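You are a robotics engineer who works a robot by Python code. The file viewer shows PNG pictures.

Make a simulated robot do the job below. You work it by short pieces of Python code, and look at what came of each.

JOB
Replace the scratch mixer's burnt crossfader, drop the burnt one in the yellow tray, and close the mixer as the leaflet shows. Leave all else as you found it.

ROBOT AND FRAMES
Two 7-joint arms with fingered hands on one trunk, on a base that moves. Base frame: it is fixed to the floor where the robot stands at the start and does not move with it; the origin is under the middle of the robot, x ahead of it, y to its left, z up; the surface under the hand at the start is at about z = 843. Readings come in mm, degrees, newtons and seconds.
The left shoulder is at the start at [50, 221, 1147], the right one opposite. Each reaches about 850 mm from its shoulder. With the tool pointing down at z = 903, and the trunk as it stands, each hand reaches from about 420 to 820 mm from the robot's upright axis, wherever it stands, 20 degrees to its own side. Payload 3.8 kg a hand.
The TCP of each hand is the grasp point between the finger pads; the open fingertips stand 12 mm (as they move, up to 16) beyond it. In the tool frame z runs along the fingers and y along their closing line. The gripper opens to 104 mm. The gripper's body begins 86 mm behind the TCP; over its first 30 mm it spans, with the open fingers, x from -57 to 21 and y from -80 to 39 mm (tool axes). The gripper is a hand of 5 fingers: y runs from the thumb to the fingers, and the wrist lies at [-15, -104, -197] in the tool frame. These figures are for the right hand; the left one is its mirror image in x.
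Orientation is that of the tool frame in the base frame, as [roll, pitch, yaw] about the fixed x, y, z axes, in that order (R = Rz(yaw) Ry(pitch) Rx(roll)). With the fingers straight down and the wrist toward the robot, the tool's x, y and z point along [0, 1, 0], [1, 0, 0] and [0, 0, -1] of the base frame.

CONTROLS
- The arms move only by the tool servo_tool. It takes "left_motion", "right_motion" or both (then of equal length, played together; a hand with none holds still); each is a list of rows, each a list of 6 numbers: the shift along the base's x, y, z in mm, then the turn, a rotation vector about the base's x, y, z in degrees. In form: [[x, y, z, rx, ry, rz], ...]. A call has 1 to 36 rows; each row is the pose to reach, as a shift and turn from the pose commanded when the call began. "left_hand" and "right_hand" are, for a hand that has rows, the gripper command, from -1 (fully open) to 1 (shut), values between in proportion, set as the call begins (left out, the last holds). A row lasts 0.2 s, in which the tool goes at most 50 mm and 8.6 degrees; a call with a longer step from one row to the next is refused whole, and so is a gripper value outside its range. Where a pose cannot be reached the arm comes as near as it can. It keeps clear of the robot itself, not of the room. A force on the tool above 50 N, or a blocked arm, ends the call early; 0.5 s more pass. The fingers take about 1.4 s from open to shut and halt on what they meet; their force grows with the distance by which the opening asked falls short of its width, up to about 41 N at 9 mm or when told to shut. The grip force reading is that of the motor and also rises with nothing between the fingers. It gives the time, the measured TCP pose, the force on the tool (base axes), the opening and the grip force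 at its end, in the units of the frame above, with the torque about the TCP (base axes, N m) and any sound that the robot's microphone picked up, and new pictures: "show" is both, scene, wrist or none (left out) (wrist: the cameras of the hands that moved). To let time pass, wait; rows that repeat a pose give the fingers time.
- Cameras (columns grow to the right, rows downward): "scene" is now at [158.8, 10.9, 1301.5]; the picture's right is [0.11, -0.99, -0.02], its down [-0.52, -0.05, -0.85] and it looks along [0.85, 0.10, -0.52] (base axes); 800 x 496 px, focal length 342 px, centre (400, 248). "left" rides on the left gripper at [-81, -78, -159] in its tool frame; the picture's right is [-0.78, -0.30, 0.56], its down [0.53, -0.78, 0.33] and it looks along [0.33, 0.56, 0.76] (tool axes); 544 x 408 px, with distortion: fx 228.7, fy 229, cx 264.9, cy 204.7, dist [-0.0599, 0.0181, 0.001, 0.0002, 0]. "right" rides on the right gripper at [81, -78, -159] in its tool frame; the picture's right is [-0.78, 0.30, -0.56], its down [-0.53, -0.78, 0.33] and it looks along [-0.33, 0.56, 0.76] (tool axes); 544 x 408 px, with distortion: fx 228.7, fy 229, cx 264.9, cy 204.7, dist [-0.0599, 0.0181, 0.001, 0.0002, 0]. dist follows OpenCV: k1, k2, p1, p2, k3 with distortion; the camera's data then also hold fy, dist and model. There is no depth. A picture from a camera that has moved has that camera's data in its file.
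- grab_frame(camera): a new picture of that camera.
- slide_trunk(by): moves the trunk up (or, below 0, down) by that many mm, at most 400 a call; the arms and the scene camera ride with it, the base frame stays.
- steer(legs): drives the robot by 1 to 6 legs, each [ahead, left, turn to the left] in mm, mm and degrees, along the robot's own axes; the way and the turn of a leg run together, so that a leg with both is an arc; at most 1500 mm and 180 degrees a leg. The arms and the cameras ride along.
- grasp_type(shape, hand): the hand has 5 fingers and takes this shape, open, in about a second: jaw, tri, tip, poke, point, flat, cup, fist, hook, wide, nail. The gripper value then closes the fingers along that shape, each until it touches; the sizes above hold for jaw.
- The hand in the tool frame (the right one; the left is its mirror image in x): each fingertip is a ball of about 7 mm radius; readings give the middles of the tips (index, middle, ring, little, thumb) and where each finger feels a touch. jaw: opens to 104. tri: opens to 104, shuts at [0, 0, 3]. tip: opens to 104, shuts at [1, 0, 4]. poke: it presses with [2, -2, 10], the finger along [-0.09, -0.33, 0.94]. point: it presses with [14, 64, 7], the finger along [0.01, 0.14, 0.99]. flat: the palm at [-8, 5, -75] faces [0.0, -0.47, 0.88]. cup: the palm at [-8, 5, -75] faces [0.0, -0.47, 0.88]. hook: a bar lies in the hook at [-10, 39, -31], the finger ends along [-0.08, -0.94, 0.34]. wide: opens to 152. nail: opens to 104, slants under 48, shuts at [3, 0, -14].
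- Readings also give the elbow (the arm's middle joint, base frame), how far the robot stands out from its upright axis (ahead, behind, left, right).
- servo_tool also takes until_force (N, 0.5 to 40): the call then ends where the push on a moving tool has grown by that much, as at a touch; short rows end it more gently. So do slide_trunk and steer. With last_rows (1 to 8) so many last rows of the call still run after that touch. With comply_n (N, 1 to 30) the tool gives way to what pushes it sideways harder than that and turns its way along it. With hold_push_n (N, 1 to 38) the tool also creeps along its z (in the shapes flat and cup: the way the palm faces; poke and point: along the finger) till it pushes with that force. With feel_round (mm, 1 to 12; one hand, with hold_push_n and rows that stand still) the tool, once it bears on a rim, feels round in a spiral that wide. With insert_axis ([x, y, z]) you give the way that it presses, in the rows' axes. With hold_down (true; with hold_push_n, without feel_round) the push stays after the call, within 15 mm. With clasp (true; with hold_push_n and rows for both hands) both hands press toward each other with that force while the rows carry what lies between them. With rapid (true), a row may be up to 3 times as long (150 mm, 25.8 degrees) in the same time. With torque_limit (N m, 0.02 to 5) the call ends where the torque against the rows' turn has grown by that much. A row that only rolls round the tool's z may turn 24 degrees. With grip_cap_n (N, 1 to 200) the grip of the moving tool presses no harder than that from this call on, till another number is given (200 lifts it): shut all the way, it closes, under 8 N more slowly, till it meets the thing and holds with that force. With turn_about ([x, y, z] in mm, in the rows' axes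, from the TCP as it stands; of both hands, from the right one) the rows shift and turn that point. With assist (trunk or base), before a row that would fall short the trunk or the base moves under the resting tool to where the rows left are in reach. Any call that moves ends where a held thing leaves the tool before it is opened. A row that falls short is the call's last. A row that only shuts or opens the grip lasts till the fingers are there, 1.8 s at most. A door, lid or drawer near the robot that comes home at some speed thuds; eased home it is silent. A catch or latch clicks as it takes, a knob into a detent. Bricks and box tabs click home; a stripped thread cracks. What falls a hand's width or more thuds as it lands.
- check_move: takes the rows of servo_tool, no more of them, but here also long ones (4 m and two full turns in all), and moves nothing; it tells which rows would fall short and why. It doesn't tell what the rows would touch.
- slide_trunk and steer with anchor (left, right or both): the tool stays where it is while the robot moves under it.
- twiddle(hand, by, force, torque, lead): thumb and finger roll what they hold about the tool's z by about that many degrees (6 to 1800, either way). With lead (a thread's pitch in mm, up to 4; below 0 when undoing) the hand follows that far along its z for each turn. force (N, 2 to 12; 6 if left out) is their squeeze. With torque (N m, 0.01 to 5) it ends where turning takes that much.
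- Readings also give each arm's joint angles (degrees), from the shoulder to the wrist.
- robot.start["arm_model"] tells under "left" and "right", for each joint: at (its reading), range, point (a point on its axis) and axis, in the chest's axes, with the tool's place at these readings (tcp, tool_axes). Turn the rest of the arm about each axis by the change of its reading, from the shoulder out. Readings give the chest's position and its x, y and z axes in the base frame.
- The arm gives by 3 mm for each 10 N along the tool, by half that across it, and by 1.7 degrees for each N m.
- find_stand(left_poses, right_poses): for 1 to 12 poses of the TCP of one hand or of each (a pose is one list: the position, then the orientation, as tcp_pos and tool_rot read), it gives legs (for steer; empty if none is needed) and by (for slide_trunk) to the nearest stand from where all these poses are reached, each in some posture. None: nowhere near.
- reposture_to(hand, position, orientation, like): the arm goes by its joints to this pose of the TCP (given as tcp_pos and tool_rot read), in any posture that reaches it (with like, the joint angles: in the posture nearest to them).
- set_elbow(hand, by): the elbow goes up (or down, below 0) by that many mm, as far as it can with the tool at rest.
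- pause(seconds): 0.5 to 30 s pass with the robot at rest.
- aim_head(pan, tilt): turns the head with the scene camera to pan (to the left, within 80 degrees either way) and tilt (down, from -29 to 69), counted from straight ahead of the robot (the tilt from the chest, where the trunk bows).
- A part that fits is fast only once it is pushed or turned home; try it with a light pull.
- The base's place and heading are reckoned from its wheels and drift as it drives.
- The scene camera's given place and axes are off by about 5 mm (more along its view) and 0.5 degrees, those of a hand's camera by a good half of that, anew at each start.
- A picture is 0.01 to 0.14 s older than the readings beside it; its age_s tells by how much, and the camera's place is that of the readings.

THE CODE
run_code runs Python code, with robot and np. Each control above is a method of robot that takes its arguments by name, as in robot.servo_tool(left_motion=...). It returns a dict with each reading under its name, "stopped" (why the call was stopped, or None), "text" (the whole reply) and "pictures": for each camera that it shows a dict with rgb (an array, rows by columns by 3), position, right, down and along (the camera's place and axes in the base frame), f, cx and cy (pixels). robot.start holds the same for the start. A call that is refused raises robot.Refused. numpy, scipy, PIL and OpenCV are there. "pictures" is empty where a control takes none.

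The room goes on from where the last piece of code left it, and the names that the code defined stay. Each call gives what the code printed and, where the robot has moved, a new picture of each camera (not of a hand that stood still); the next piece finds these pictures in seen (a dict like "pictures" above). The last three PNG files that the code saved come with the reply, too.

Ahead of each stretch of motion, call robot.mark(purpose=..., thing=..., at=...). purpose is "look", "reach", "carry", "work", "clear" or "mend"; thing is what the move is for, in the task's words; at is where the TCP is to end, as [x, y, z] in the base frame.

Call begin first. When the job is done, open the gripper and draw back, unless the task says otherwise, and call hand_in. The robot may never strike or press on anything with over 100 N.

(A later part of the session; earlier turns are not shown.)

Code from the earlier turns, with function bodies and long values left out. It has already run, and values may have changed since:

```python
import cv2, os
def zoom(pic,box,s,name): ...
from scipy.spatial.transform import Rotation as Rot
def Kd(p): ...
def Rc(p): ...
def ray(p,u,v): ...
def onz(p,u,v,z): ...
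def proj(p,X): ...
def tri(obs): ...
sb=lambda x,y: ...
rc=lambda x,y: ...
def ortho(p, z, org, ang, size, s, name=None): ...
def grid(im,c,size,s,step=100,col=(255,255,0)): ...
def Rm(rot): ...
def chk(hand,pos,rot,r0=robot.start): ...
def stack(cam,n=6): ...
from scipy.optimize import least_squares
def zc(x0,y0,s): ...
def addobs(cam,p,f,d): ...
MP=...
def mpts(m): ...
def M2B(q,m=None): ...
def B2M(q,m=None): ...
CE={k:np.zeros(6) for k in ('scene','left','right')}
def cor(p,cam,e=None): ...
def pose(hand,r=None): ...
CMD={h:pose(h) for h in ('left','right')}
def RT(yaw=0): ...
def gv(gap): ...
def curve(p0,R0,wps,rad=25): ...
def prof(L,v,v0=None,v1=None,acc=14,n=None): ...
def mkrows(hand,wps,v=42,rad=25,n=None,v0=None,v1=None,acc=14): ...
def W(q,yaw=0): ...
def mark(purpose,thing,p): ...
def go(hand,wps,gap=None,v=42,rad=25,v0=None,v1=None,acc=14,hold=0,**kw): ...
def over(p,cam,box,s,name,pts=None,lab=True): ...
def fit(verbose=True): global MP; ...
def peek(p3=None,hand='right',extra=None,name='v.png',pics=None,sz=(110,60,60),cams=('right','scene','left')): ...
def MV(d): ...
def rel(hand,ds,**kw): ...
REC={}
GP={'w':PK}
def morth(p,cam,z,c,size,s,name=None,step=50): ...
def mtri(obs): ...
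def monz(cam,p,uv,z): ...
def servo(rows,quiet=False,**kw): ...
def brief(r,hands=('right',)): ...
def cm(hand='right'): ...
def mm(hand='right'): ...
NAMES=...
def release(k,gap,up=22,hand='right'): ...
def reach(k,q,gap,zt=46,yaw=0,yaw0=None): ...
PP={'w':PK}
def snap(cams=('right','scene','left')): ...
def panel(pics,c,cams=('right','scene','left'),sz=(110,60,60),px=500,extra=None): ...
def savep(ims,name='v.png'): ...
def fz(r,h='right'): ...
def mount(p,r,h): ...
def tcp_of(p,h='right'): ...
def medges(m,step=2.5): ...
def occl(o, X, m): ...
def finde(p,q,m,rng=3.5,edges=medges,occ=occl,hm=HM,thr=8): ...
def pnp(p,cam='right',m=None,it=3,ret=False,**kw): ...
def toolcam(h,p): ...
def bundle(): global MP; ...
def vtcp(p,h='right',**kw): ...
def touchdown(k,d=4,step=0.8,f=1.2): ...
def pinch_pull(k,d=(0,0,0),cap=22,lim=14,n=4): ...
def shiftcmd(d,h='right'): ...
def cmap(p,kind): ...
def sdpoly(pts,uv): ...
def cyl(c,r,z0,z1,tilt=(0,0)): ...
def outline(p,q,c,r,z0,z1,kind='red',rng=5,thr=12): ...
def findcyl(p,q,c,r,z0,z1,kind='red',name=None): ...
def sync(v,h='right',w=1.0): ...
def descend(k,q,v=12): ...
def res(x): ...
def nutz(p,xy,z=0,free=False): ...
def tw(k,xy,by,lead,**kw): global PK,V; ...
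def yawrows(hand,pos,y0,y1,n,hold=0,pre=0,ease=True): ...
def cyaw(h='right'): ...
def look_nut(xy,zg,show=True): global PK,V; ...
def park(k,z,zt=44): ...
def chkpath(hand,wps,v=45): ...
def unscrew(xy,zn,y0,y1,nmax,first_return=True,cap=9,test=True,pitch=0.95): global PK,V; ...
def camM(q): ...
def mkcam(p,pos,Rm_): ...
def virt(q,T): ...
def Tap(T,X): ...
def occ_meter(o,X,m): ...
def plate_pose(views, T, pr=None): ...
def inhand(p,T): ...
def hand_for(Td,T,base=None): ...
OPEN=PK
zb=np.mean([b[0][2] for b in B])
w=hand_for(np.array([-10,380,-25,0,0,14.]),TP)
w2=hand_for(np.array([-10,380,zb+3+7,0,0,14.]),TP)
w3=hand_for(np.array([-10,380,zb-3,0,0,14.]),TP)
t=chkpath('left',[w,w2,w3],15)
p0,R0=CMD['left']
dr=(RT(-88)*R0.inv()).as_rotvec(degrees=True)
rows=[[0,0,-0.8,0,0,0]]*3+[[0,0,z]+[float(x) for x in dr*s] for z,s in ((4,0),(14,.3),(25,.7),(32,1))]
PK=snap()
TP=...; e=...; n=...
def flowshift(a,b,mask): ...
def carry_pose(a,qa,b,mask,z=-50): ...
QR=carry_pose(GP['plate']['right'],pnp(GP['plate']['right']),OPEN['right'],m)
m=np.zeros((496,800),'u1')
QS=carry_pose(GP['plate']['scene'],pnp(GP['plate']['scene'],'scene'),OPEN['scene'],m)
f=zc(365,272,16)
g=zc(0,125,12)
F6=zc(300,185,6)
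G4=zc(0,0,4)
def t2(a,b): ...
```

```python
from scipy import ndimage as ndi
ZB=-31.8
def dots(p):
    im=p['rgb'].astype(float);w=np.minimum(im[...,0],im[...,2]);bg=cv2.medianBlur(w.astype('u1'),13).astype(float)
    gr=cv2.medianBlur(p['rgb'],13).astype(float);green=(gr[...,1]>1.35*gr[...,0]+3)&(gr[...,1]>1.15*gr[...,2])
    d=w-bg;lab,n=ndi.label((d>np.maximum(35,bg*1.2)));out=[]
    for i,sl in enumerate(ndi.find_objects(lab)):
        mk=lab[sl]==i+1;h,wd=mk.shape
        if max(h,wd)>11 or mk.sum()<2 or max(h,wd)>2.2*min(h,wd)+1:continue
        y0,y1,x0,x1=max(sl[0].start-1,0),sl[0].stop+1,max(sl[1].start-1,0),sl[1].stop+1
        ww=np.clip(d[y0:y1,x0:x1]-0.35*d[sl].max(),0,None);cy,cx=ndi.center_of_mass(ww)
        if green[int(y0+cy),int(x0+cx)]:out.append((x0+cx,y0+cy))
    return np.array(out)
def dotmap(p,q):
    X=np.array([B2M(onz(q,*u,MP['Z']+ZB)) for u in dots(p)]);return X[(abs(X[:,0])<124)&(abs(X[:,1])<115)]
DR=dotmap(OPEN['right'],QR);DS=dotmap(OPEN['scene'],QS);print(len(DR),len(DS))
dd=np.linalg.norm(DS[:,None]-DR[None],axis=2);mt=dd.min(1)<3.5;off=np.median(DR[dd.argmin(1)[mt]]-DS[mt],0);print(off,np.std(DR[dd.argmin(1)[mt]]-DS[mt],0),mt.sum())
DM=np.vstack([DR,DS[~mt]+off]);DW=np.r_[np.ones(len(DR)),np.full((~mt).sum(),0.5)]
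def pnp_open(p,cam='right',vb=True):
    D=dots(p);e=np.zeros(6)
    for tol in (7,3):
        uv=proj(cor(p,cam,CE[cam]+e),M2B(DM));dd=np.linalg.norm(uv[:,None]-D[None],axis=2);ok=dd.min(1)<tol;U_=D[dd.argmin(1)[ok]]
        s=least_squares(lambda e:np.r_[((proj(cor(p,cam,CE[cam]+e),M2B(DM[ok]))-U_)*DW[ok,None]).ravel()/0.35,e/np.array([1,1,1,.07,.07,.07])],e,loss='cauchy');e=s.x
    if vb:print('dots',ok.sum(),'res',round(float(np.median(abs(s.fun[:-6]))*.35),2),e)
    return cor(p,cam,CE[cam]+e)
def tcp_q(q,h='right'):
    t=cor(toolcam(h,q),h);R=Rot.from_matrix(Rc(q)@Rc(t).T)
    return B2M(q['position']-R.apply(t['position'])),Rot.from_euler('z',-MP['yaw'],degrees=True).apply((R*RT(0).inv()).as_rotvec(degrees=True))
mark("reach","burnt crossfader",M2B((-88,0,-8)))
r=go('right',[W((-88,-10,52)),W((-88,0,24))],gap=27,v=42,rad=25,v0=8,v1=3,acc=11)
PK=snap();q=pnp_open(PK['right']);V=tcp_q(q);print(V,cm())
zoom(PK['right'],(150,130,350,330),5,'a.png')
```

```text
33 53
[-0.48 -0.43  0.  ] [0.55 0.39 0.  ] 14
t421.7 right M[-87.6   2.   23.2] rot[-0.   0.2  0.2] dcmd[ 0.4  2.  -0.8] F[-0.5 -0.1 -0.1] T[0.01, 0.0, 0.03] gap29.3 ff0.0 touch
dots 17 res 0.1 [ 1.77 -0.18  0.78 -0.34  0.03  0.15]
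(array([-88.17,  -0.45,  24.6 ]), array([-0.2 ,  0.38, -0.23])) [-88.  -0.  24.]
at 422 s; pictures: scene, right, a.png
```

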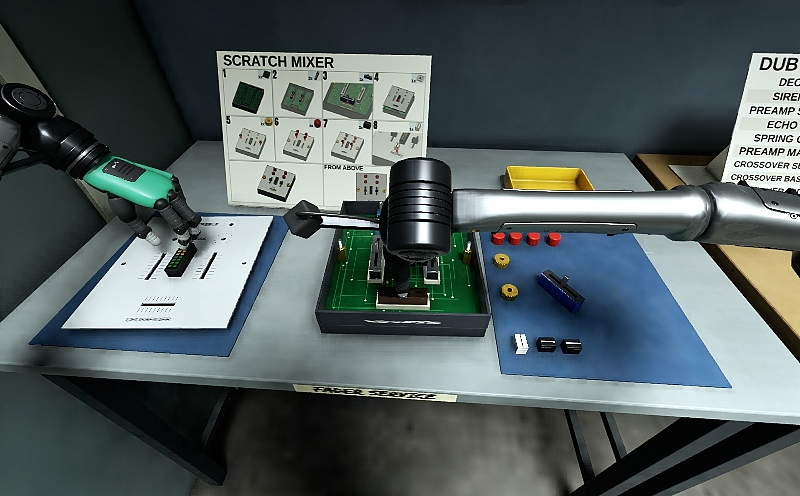

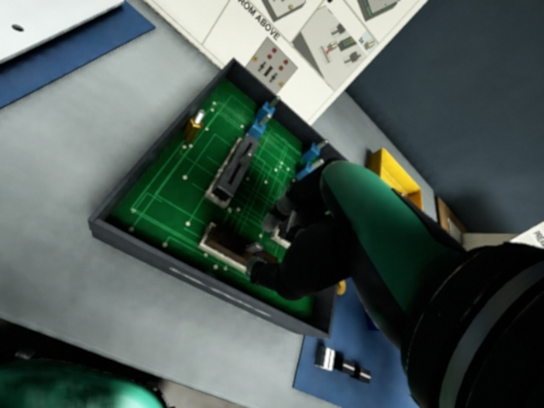

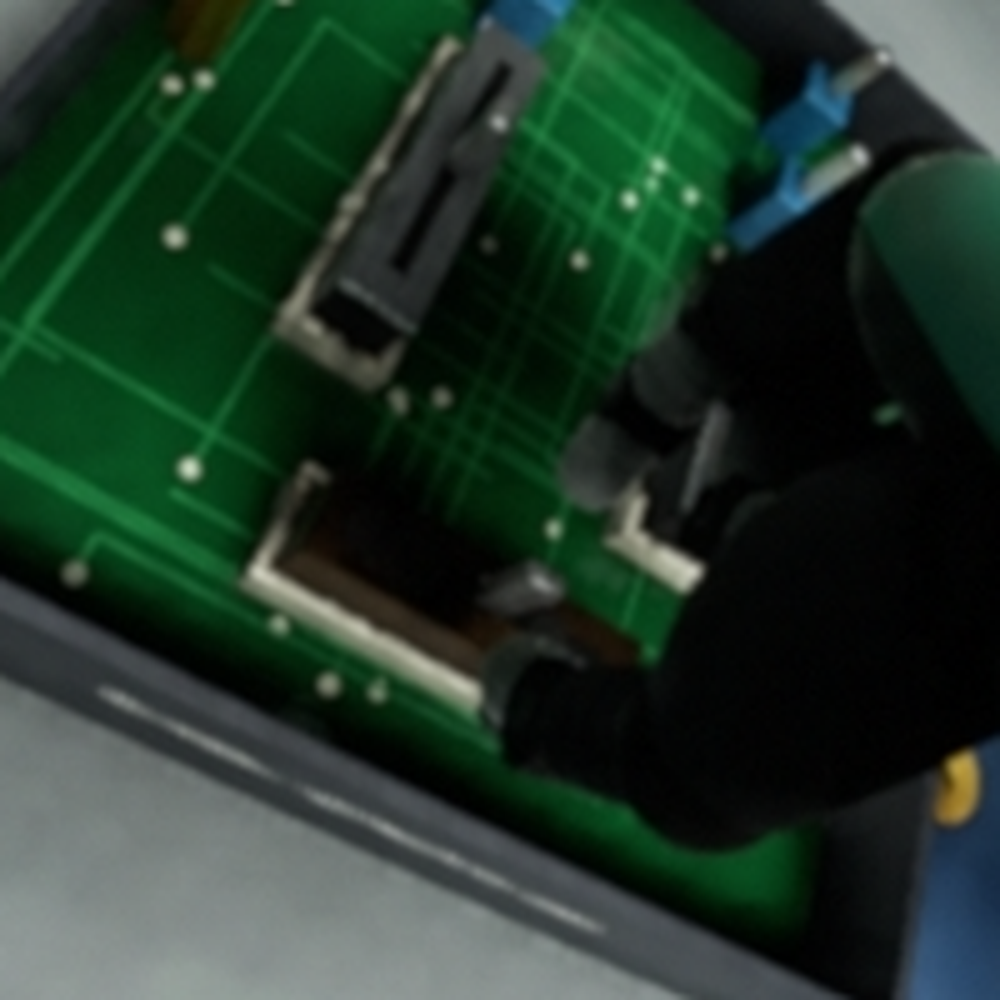

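```python
HOV=PK;sync(V[0])
mark("reach","burnt crossfader",M2B((-88,0,-8)))
r=go('right',[W((-87.6,0,-7.5))],gap=24,v=10,v0=6,v1=2,acc=4)
PK=snap();q=pnp_open(PK['right']);V=tcp_q(q);print(V,cm());ims=[panel(PK,cm(),sz=(130,70,70),px=600)]
if np.abs(r['right_wrist_force']).max()<4:
    mark("work","burnt crossfader",M2B((-88,0,30)))
    r=rel('right',[(0,0,0)]*3,right_hand=1,grip_cap_n=24)
    GP['old']=PK=snap();q=pnp_open(PK['right']);V=tcp_q(q);print(V,cm());REC['old']=dict(gv=V,gc=cm())
    r=rel('right',[(0,0,z) for z in (1.5,3,5,7,10,13,17,22,28,34,40)],until_force=13)
    PK=snap();ims.append(panel(PK,cm()-[0,0,10],sz=(130,70,70),px=600))
savep(ims)
```

```text
t423.0 right M[-86.1   0.1  -8.8] rot[-0.   0.2  0.2] dcmd[ 1.5  0.1 -1.3] F[-0.3 -0.   0.3] T[0.02, 0.03, -0.01] gap24.4 ff0.1 touch
dots 16 res 0.09 [ 0.45  0.24  0.1  -0.28  0.03  0.04]
(array([-87.44,  -2.05,  -8.3 ]), array([-0.16,  0.37, -0.18])) [-87.6  -0.   -7.5]
t424.9 right M[-87.1  -0.9  -9.6] rot[-0.   0.2  0.2] dcmd[ 0.5 -0.9 -2.1] Fm[-0.7 -0.2  0.2] T[0.02, 0.02, 0.02] gap11.6 ff23.7 touch[[1.3, 9.3, 3.7], None, None, None, [-0.6, -7.9, 2.8]]
dots 15 res 0.07 [ 0.38  0.2  -0.39 -0.32  0.02  0.11]
(array([-88.69,  -2.  ,  -8.8 ]), array([-0.19,  0.28, -0.2 ])) [-87.6  -0.   -7.5]
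t427.6 right M[-87.   -2.7  32. ] rot[-0.   0.2  0.2] dcmd[ 0.6 -2.7 -0.5] F[-0.1  0.5  0.5] T[-0.01, -0.01, -0.04] gap11.6 ff24.3 touch[[0.7, 9.7, 4.4], None, None, None, [-0.2, -8.3, 3.0]]
at 428 s; pictures: scene, right, v.png
```

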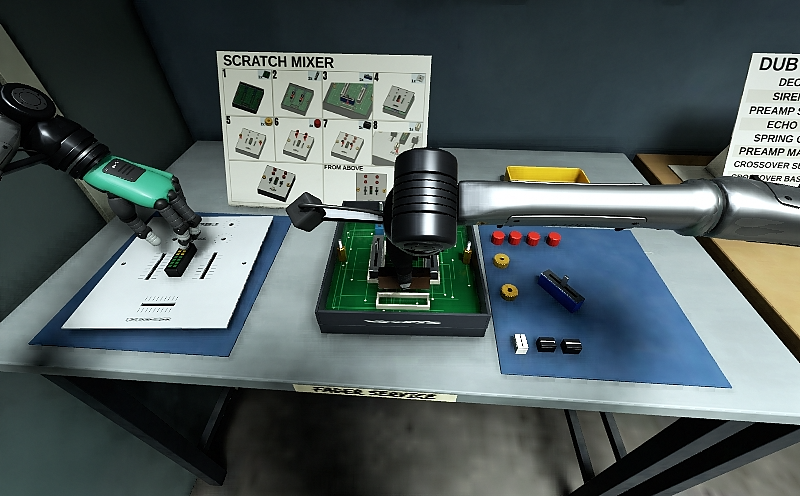

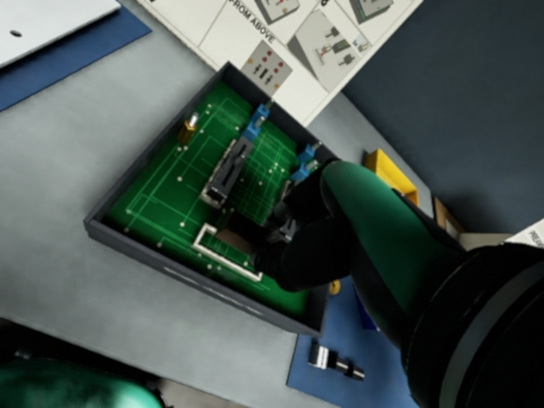

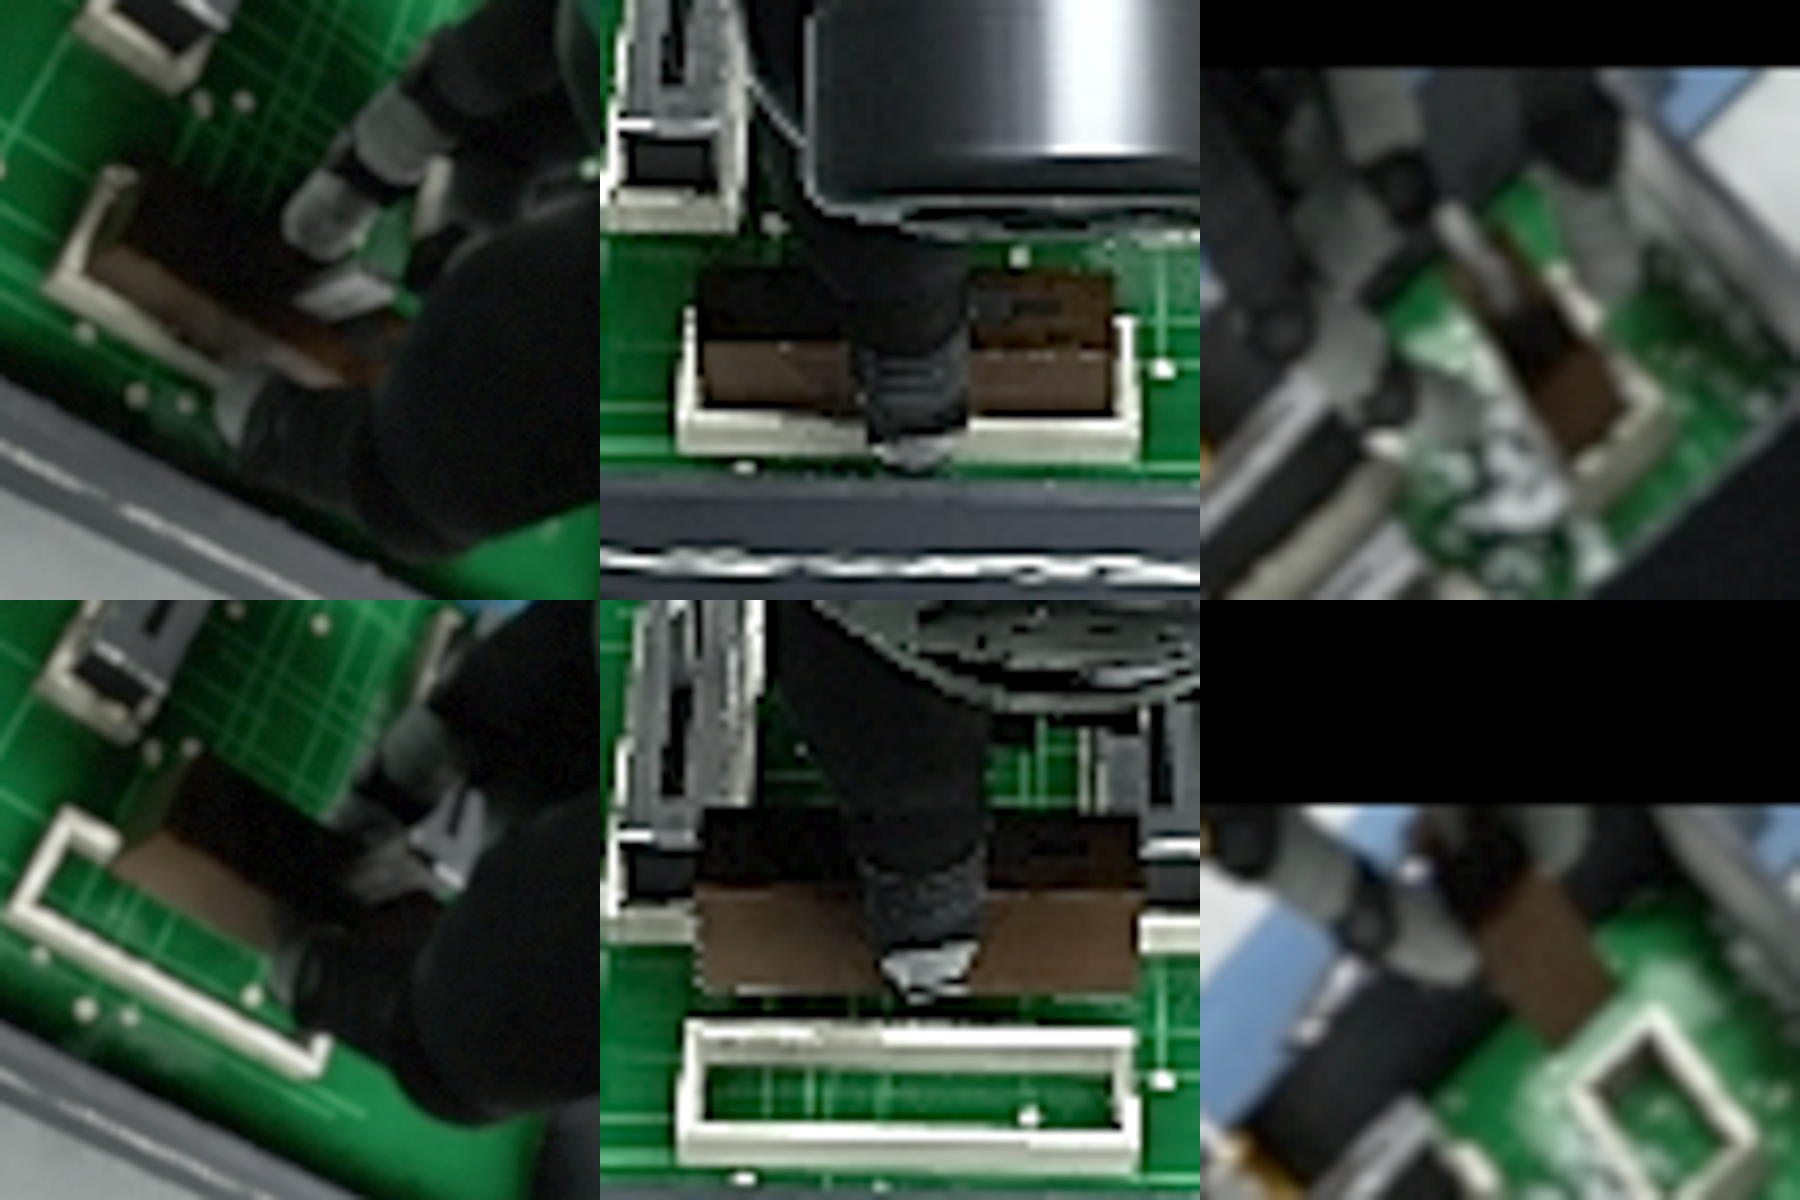

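```python
EMPTY=PK
zoom(GP['w']['scene'],(490,155,610,220),9,'a.png');zoom(PP['bL']['right'],(300,20,410,145),8,'b.png')
c=cm()
for x,z,pit in ((228,-28,0),(228,-28,15),(228,-28,25),(220,-20,15)):
    Rp=Rot.from_rotvec(MV((0,-pit,0)),degrees=True)*RT(0)
    print(x,z,pit,chkpath('right',[W((c[0],c[1],62)),(M2B((x,-295,50)),Rp),(M2B((x,-295,z)),Rp)]))
```

```text
228 -28 0 right hand would fall short: row 12, 13, 14, 15 (row 12: joint 7 at its end (1 is at the shoulder); short by 19.0 mm and 0.0 degrees; the last pose is in reach with the trunk moved by -50.0 mm; with assist the robot looks for a place from which the rows are in reach)
228 -28 15 every row is in reach
228 -28 25 every row is in reach
220 -20 15 every row is in reach
at 428 s; pictures: scene, a.png, b.png
```

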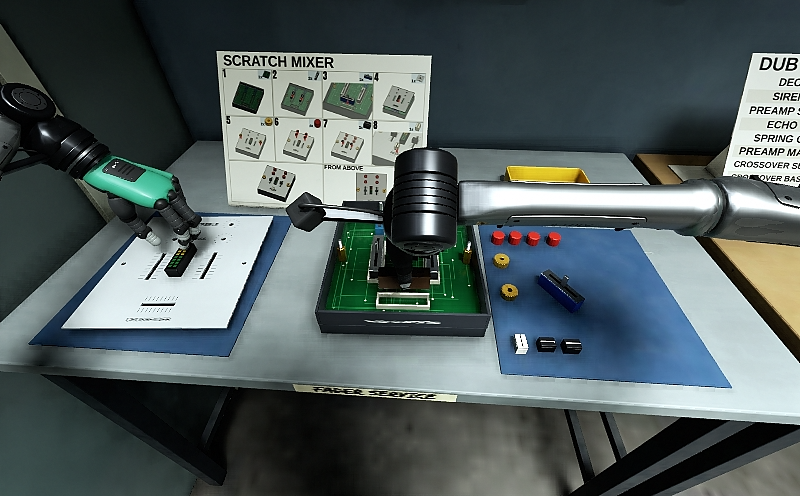

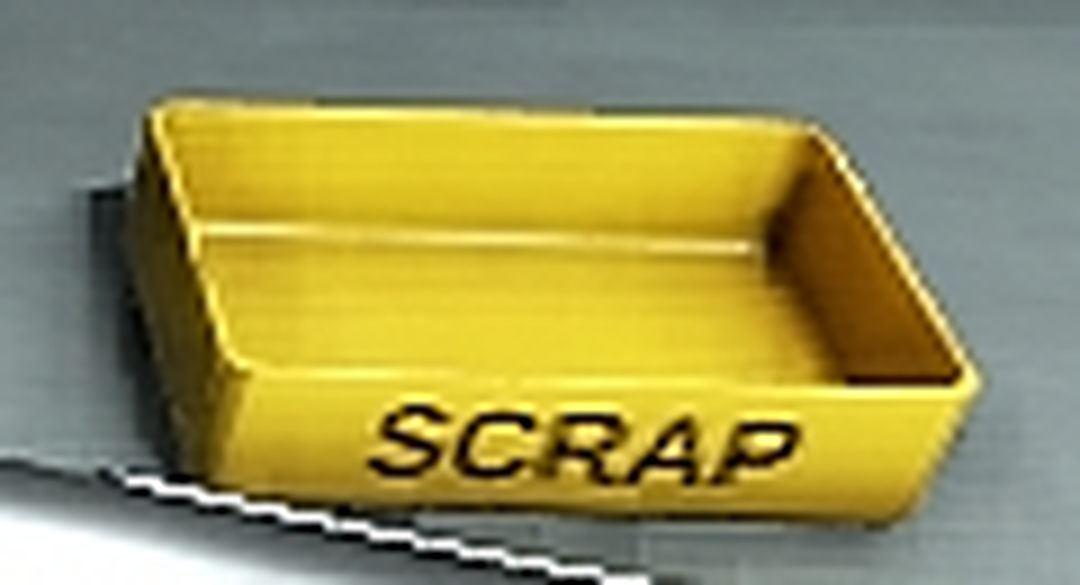

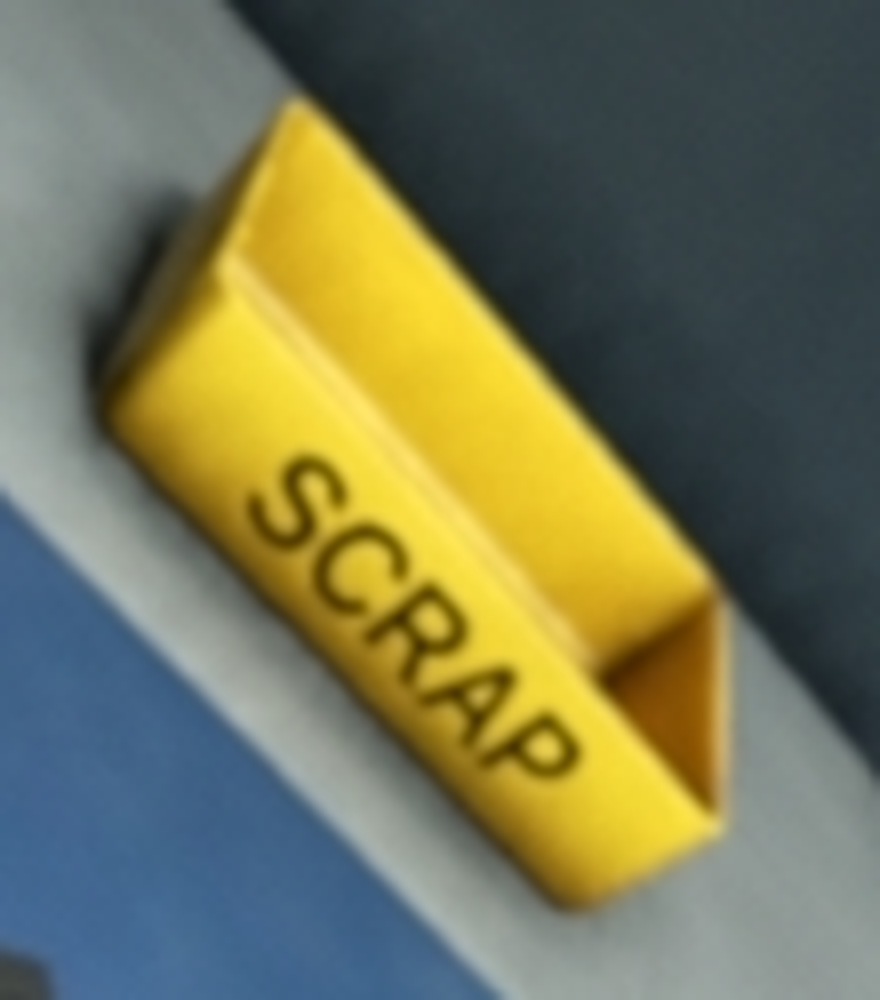

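```python
f=zc(490,155,9);g=zc(300,20,8)
for a,b in (((160,102),(298,96)),((235,368),(224,265)),((978,382),(722,830)),((815,122),(727,590))):
    print(mtri([('scene',GP['w']['scene'],f(*a)),('right',PP['bL']['right'],g(*b))]))
zoom(OPEN['scene'],(525,260,595,320),14,'a.png');zoom(GP['plate']['left'],(230,60,300,135),13,'b.png');zoom(GP['nR']['right'],(290,300,365,400),10,'c.png')
```

```text
(array([ 297.76, -230.03,  -21.54]), [1.6, 1.6])
(array([ 176.41, -222.98,  -17.84]), [0.5, 0.5])
(array([ 184.45, -393.18,  -23.95]), [1.1, 1.1])
(array([ 292.83, -394.3 ,  -21.21]), [0.3, 0.3])
at 428 s; pictures: a.png, b.png, c.png
```

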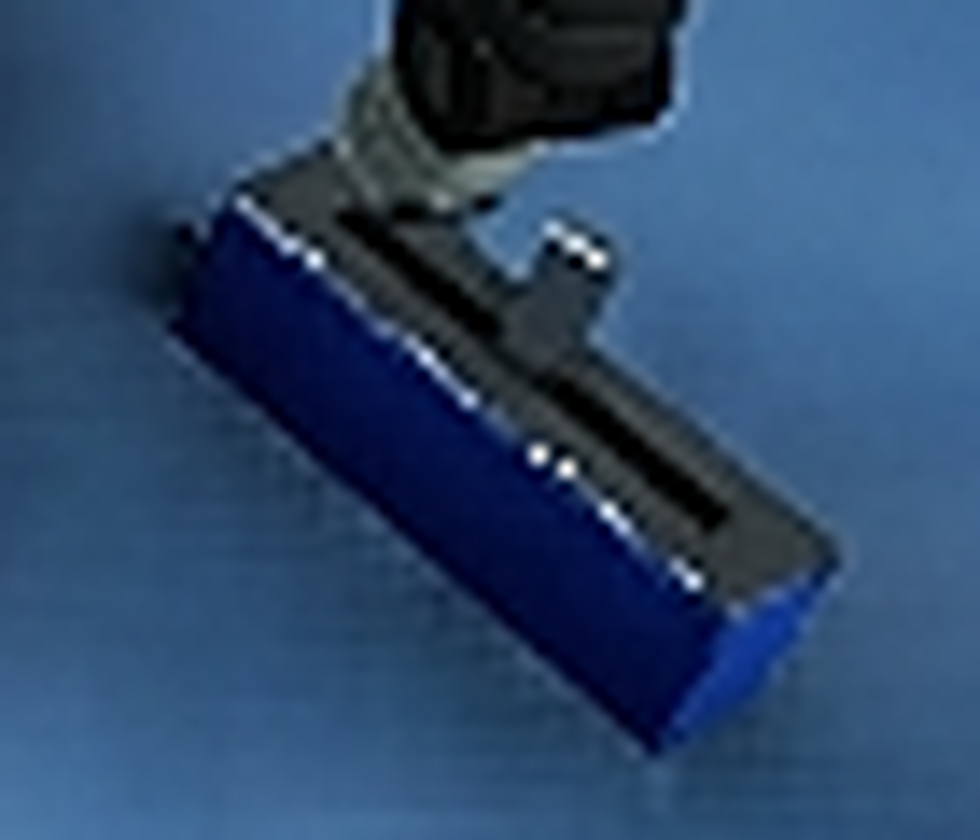

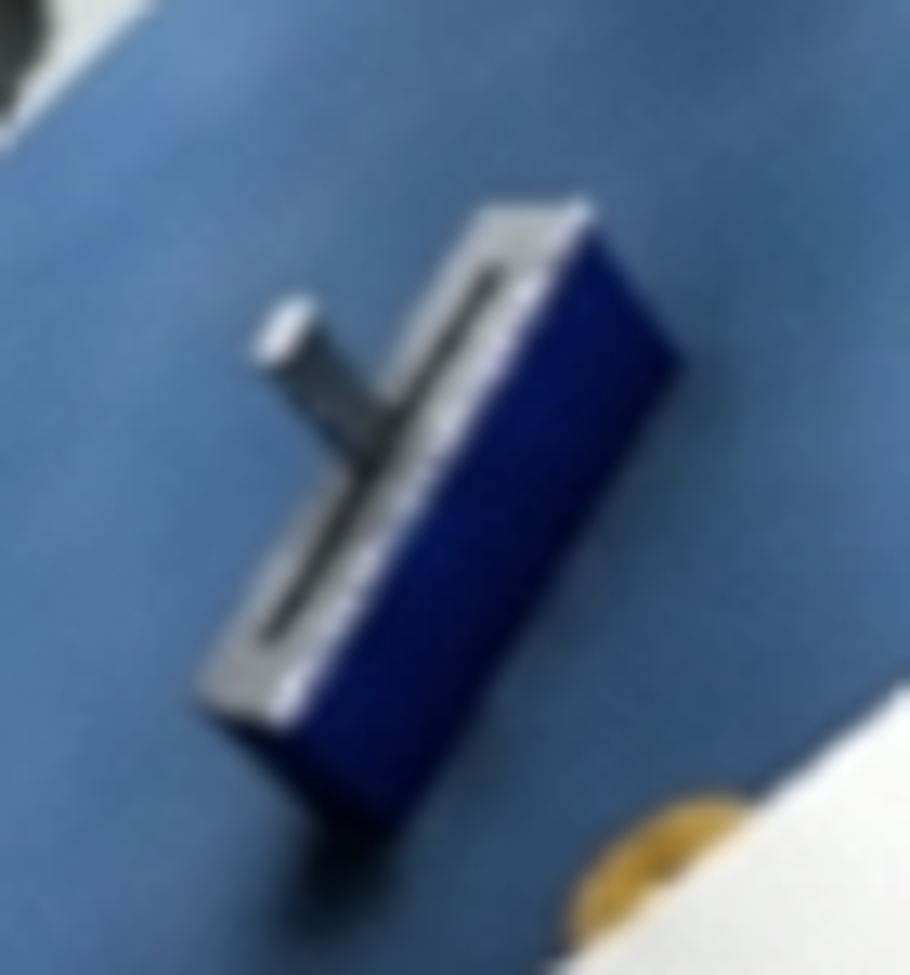

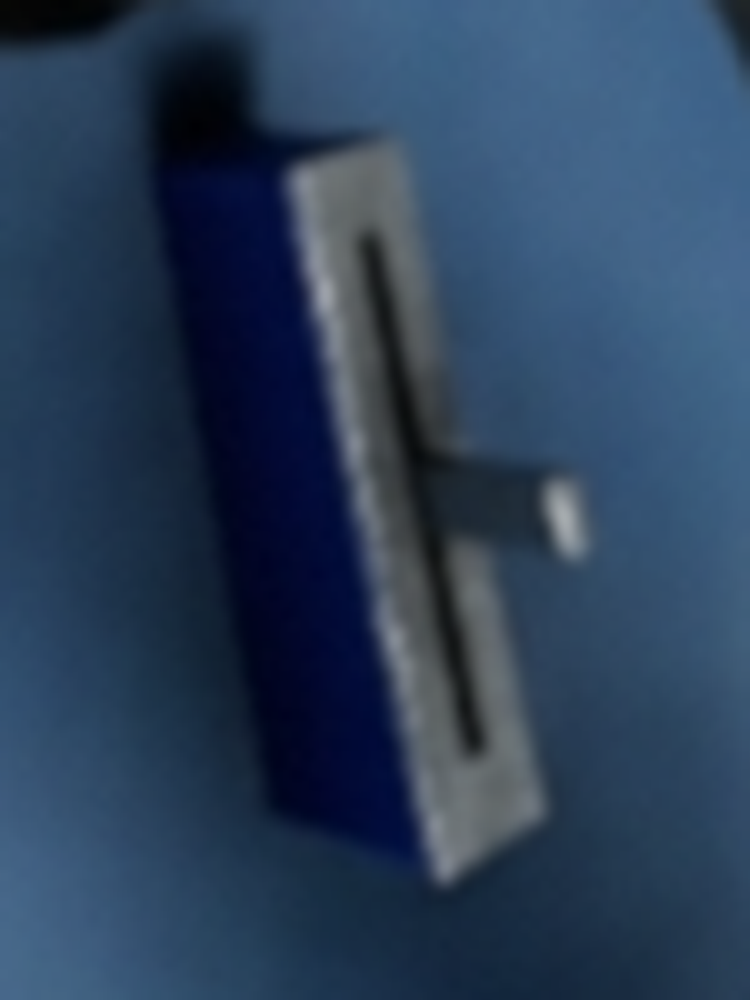

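```python
def fpts(x):
    L,w,h,ls,hl=x
    return dict(FL=(L,w,0),FR=(L,-w,0),NL=(-L,w,0),NR=(-L,-w,0),bFL=(L,w,-h),bNL=(-L,w,-h),sF=(ls,0,0),sN=(-ls,0,0),lev=(0,0,hl))
FO=[(QS,zc(525,260,14),dict(FL=(232,192),NL=(735,615),NR=(842,558),bFL=(170,325),bNL=(655,757),sF=(340,210),sN=(722,522),lev=(580,245))),
(pnp(GP['plate']['left'],'left'),zc(230,60,13),dict(NL=(592,200),NR=(478,205),FL=(288,733),FR=(190,700),bNL=(688,358),sN=(497,265),sF=(267,642),lev=(287,330))),
(pnp(GP['nR']['right']),zc(290,300,10),dict(FL=(285,168),FR=(398,132),NL=(440,888),NR=(550,822),bNL=(270,815),sF=(368,235),sN=(478,757),lev=(567,517)))]
def rs(x):
    d=fpts(x[4:]);T=np.r_[x[:3],0,0,x[3]]
    return np.concatenate([(proj(q,M2B(Tap(T,[d[k] for k in ob])))-np.array([f(*v) for v in ob.values()])).ravel() for q,f,ob in FO])
s=least_squares(rs,[-45,-250,-33,31,36,9,26,25,20]);print(s.x,np.abs(s.fun).max());NF=s.x
c=cm();Rp=Rot.from_rotvec(MV((0,-15,0)),degrees=True)*RT(0)
mark("carry","burnt crossfader",M2B((238,-305,-24)))
r=go('right',[W((c[0]+5,c[1]-8,64)),(M2B((232,-298,56)),Rp),(M2B((238,-305,-24)),Rp)],v=45,rad=30,v0=10,v1=3,acc=10)
PK=snap();savep([panel(PK,cm(),cams=('right','scene'),sz=(200,110),px=700)])
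```

```text
[ -46.63 -252.33  -34.71   31.88   36.18    9.03   25.3    27.     20.39] 1.4134317966037315
t431.3 right M[ 238.2 -304.6  -25.7] rot[ -0.1 -15.1   0.3] dcmd[ 0.2  0.4 -1.7] F[-0.3 -0.1 -0.2] T[0.03, 0.01, -0.03] gap11.6 ff24.1 touch[[1.9, 9.7, 4.1], None, None, None, [0.0, -7.6, 2.3]]
at 431 s; pictures: scene, right, v.png
```

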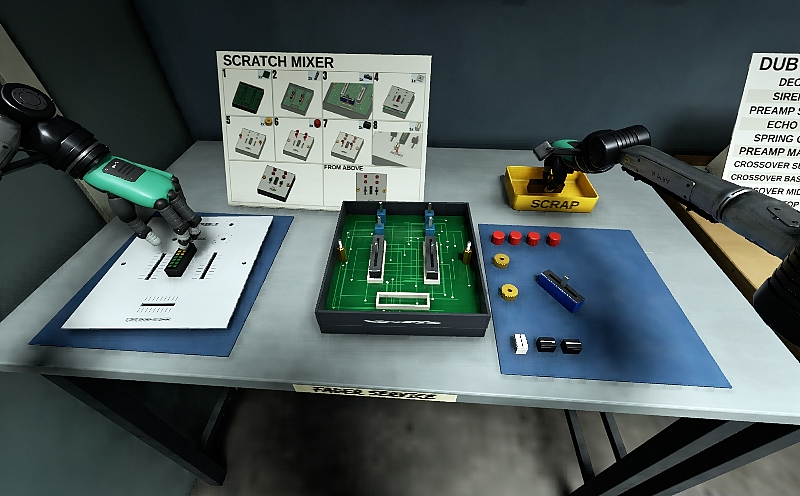

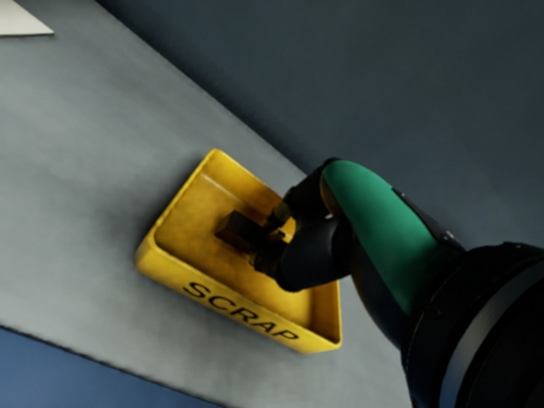

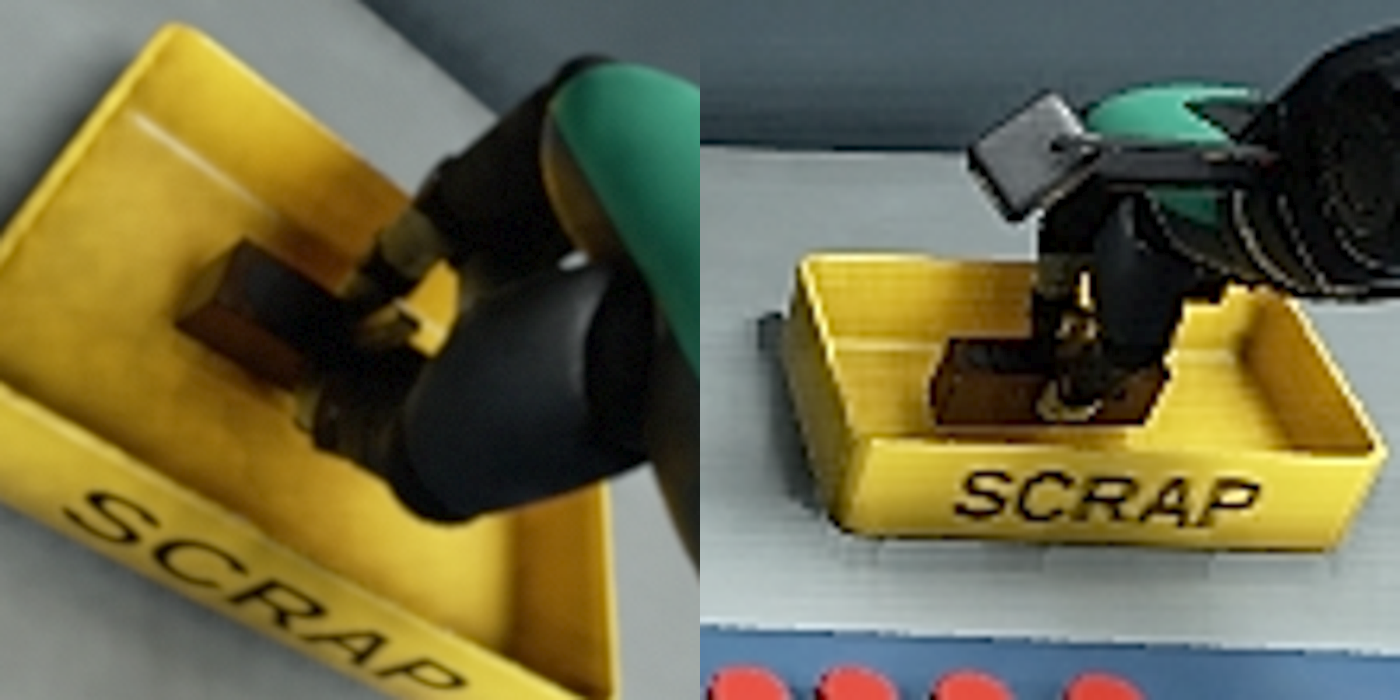

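```python
NAMES.update(old='burnt crossfader',new='new crossfader')
release('old',34,up=36)
c=cm();YF=NF[3]-90
mark("reach",NAMES['new'],M2B((NF[0],NF[1],-35)))
wps=[(M2B((c[0]-10,c[1],36)),CMD['right'][1]),W((NF[0]+10,NF[1]-2,28),YF),W((NF[0],NF[1],-6),YF)]
t=chkpath('right',wps);print(t)
if t.startswith('every'):
    r=go('right',wps,gap=32,v=45,rad=25,v0=14,v1=3,acc=11)
    PK=snap();zoom(PK['right'],(170,150,350,330),6,'a.png');zoom(PK['scene'],(490,155,610,220),7,'b.png')
```

```text
t433.8 right M[ 237.4 -306.3    9.8] rot[ -0.2 -15.1   0.3] dcmd[-0.6 -1.3 -2.2] F[-0.5  1.5 -0.4] T[0.01, 0.02, 0.0] gap34.4 ff0.1 touch
every row is in reach
t436.5 right M[ -46.3 -251.7   -9.1] rot[  0.1   0.1 -58. ] dcmd[ 0.4  0.7 -3.1] F[-0.4  0.6  0. ] T[0.0, -0.01, 0.0] gap32.5 ff0.0 touch
at 436 s; pictures: scene, right, a.png, b.png
```

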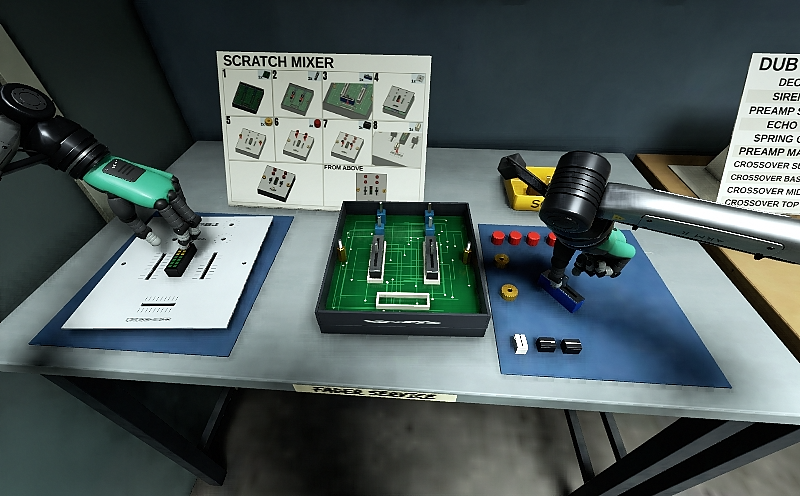

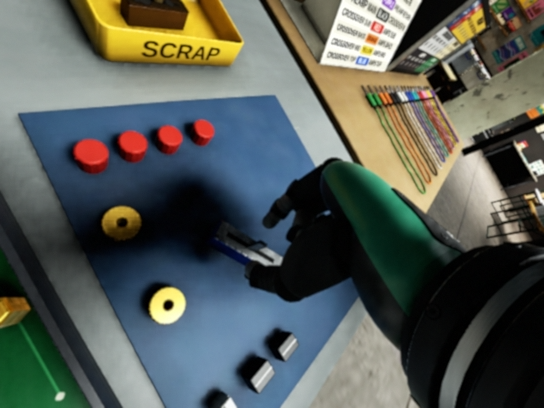

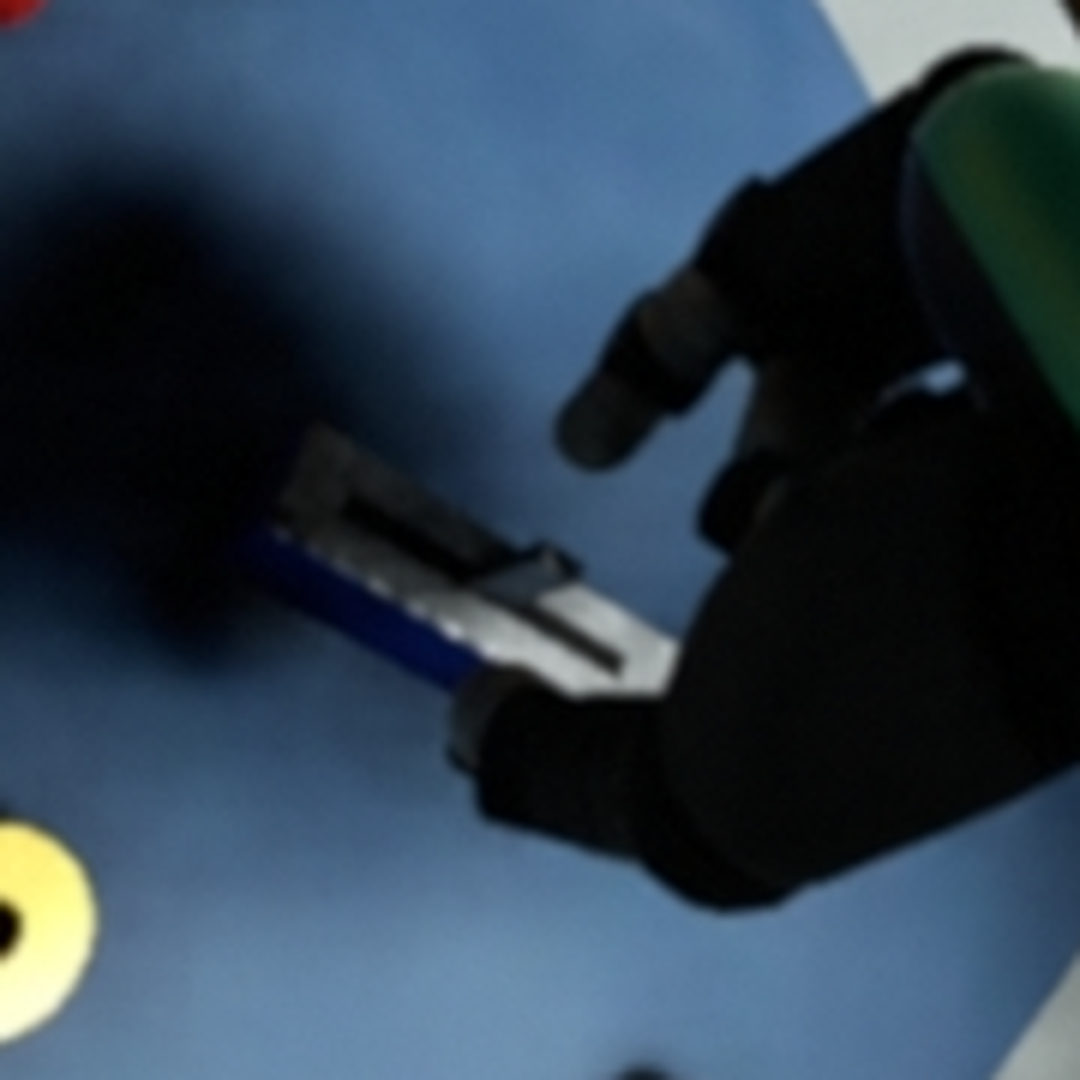

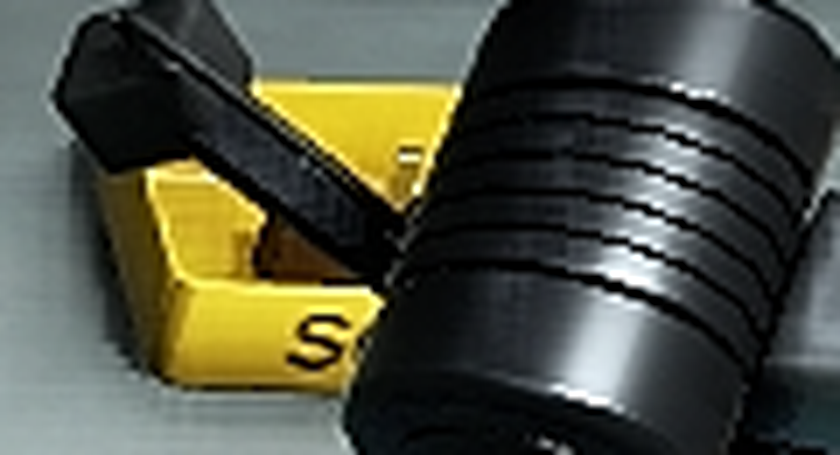

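```python
q=cor(PK['right'],'right');V=tcp_q(q);print(V)
f=zc(170,150,6);d=fpts(NF[4:]);ob=dict(sF=(345,503),sN=(622,668),FL=(268,515),FR=(322,422),lev=(555,560))
dz=-7.9-V[0][2]
def rs(x):
    T=np.r_[x[:2],NF[2]-dz,0,0,x[2]];return (proj(q,M2B(Tap(T,[d[k] for k in ob])))-np.array([f(*v) for v in ob.values()])).ravel()
s=least_squares(rs,[NF[0],NF[1],NF[3]]);print(s.x,s.fun,'offset',s.x[:2]-V[0][:2],s.x[2]-90-V[1][2])
off=s.x[:2]-V[0][:2];dy=s.x[2]-90-V[1][2]
c=cm();shiftcmd((0,0,-7.9-c[2]));c=cm()
if np.abs(off).max()<4:
    r=go('right',[W((c[0]+off[0],c[1]+off[1],-35.3),YF+dy*0.5)],v=10,v0=6,v1=2,acc=4)
    PK=snap();a=panel(PK,cm(),sz=(130,70,70),px=600)
    r=rel('right',[(0,0,0)]*4,right_hand=1,grip_cap_n=20)
    GP['new']=PK=snap();savep([a,panel(PK,cm(),sz=(130,70,70),px=600)])
```

```text
(array([ -45.16, -251.47,   -9.13]), array([ -0.01,   0.03, -58.19]))
[ -45.64 -253.23   30.56] [ 0.07 -0.61 -0.28  0.14 -0.09  0.7  -0.39 -0.63  0.73  0.31] offset [-0.48 -1.76] -1.2512603841791403
t437.6 right M[ -45.5 -252.7  -35.5] rot[ -0.1   0.3 -58.5] dcmd[ 1.6  1.4 -0.2] F[-0.3 -0.6  0.7] T[0.02, 0.01, 0.01] gap32.5 ff0.0 touch
t439.9 right M[ -45.7 -252.7  -35.5] rot[ -0.1   0.3 -58.4] dcmd[ 1.4  1.4 -0.2] Fm[-0.   0.1  0.3] T[0.0, -0.02, 0.01] gap12.1 ff20.0 touch[[2.2, 7.7, 3.1], None, None, None, [0.3, -9.9, 3.1]]
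at 440 s; pictures: scene, right, v.png
```

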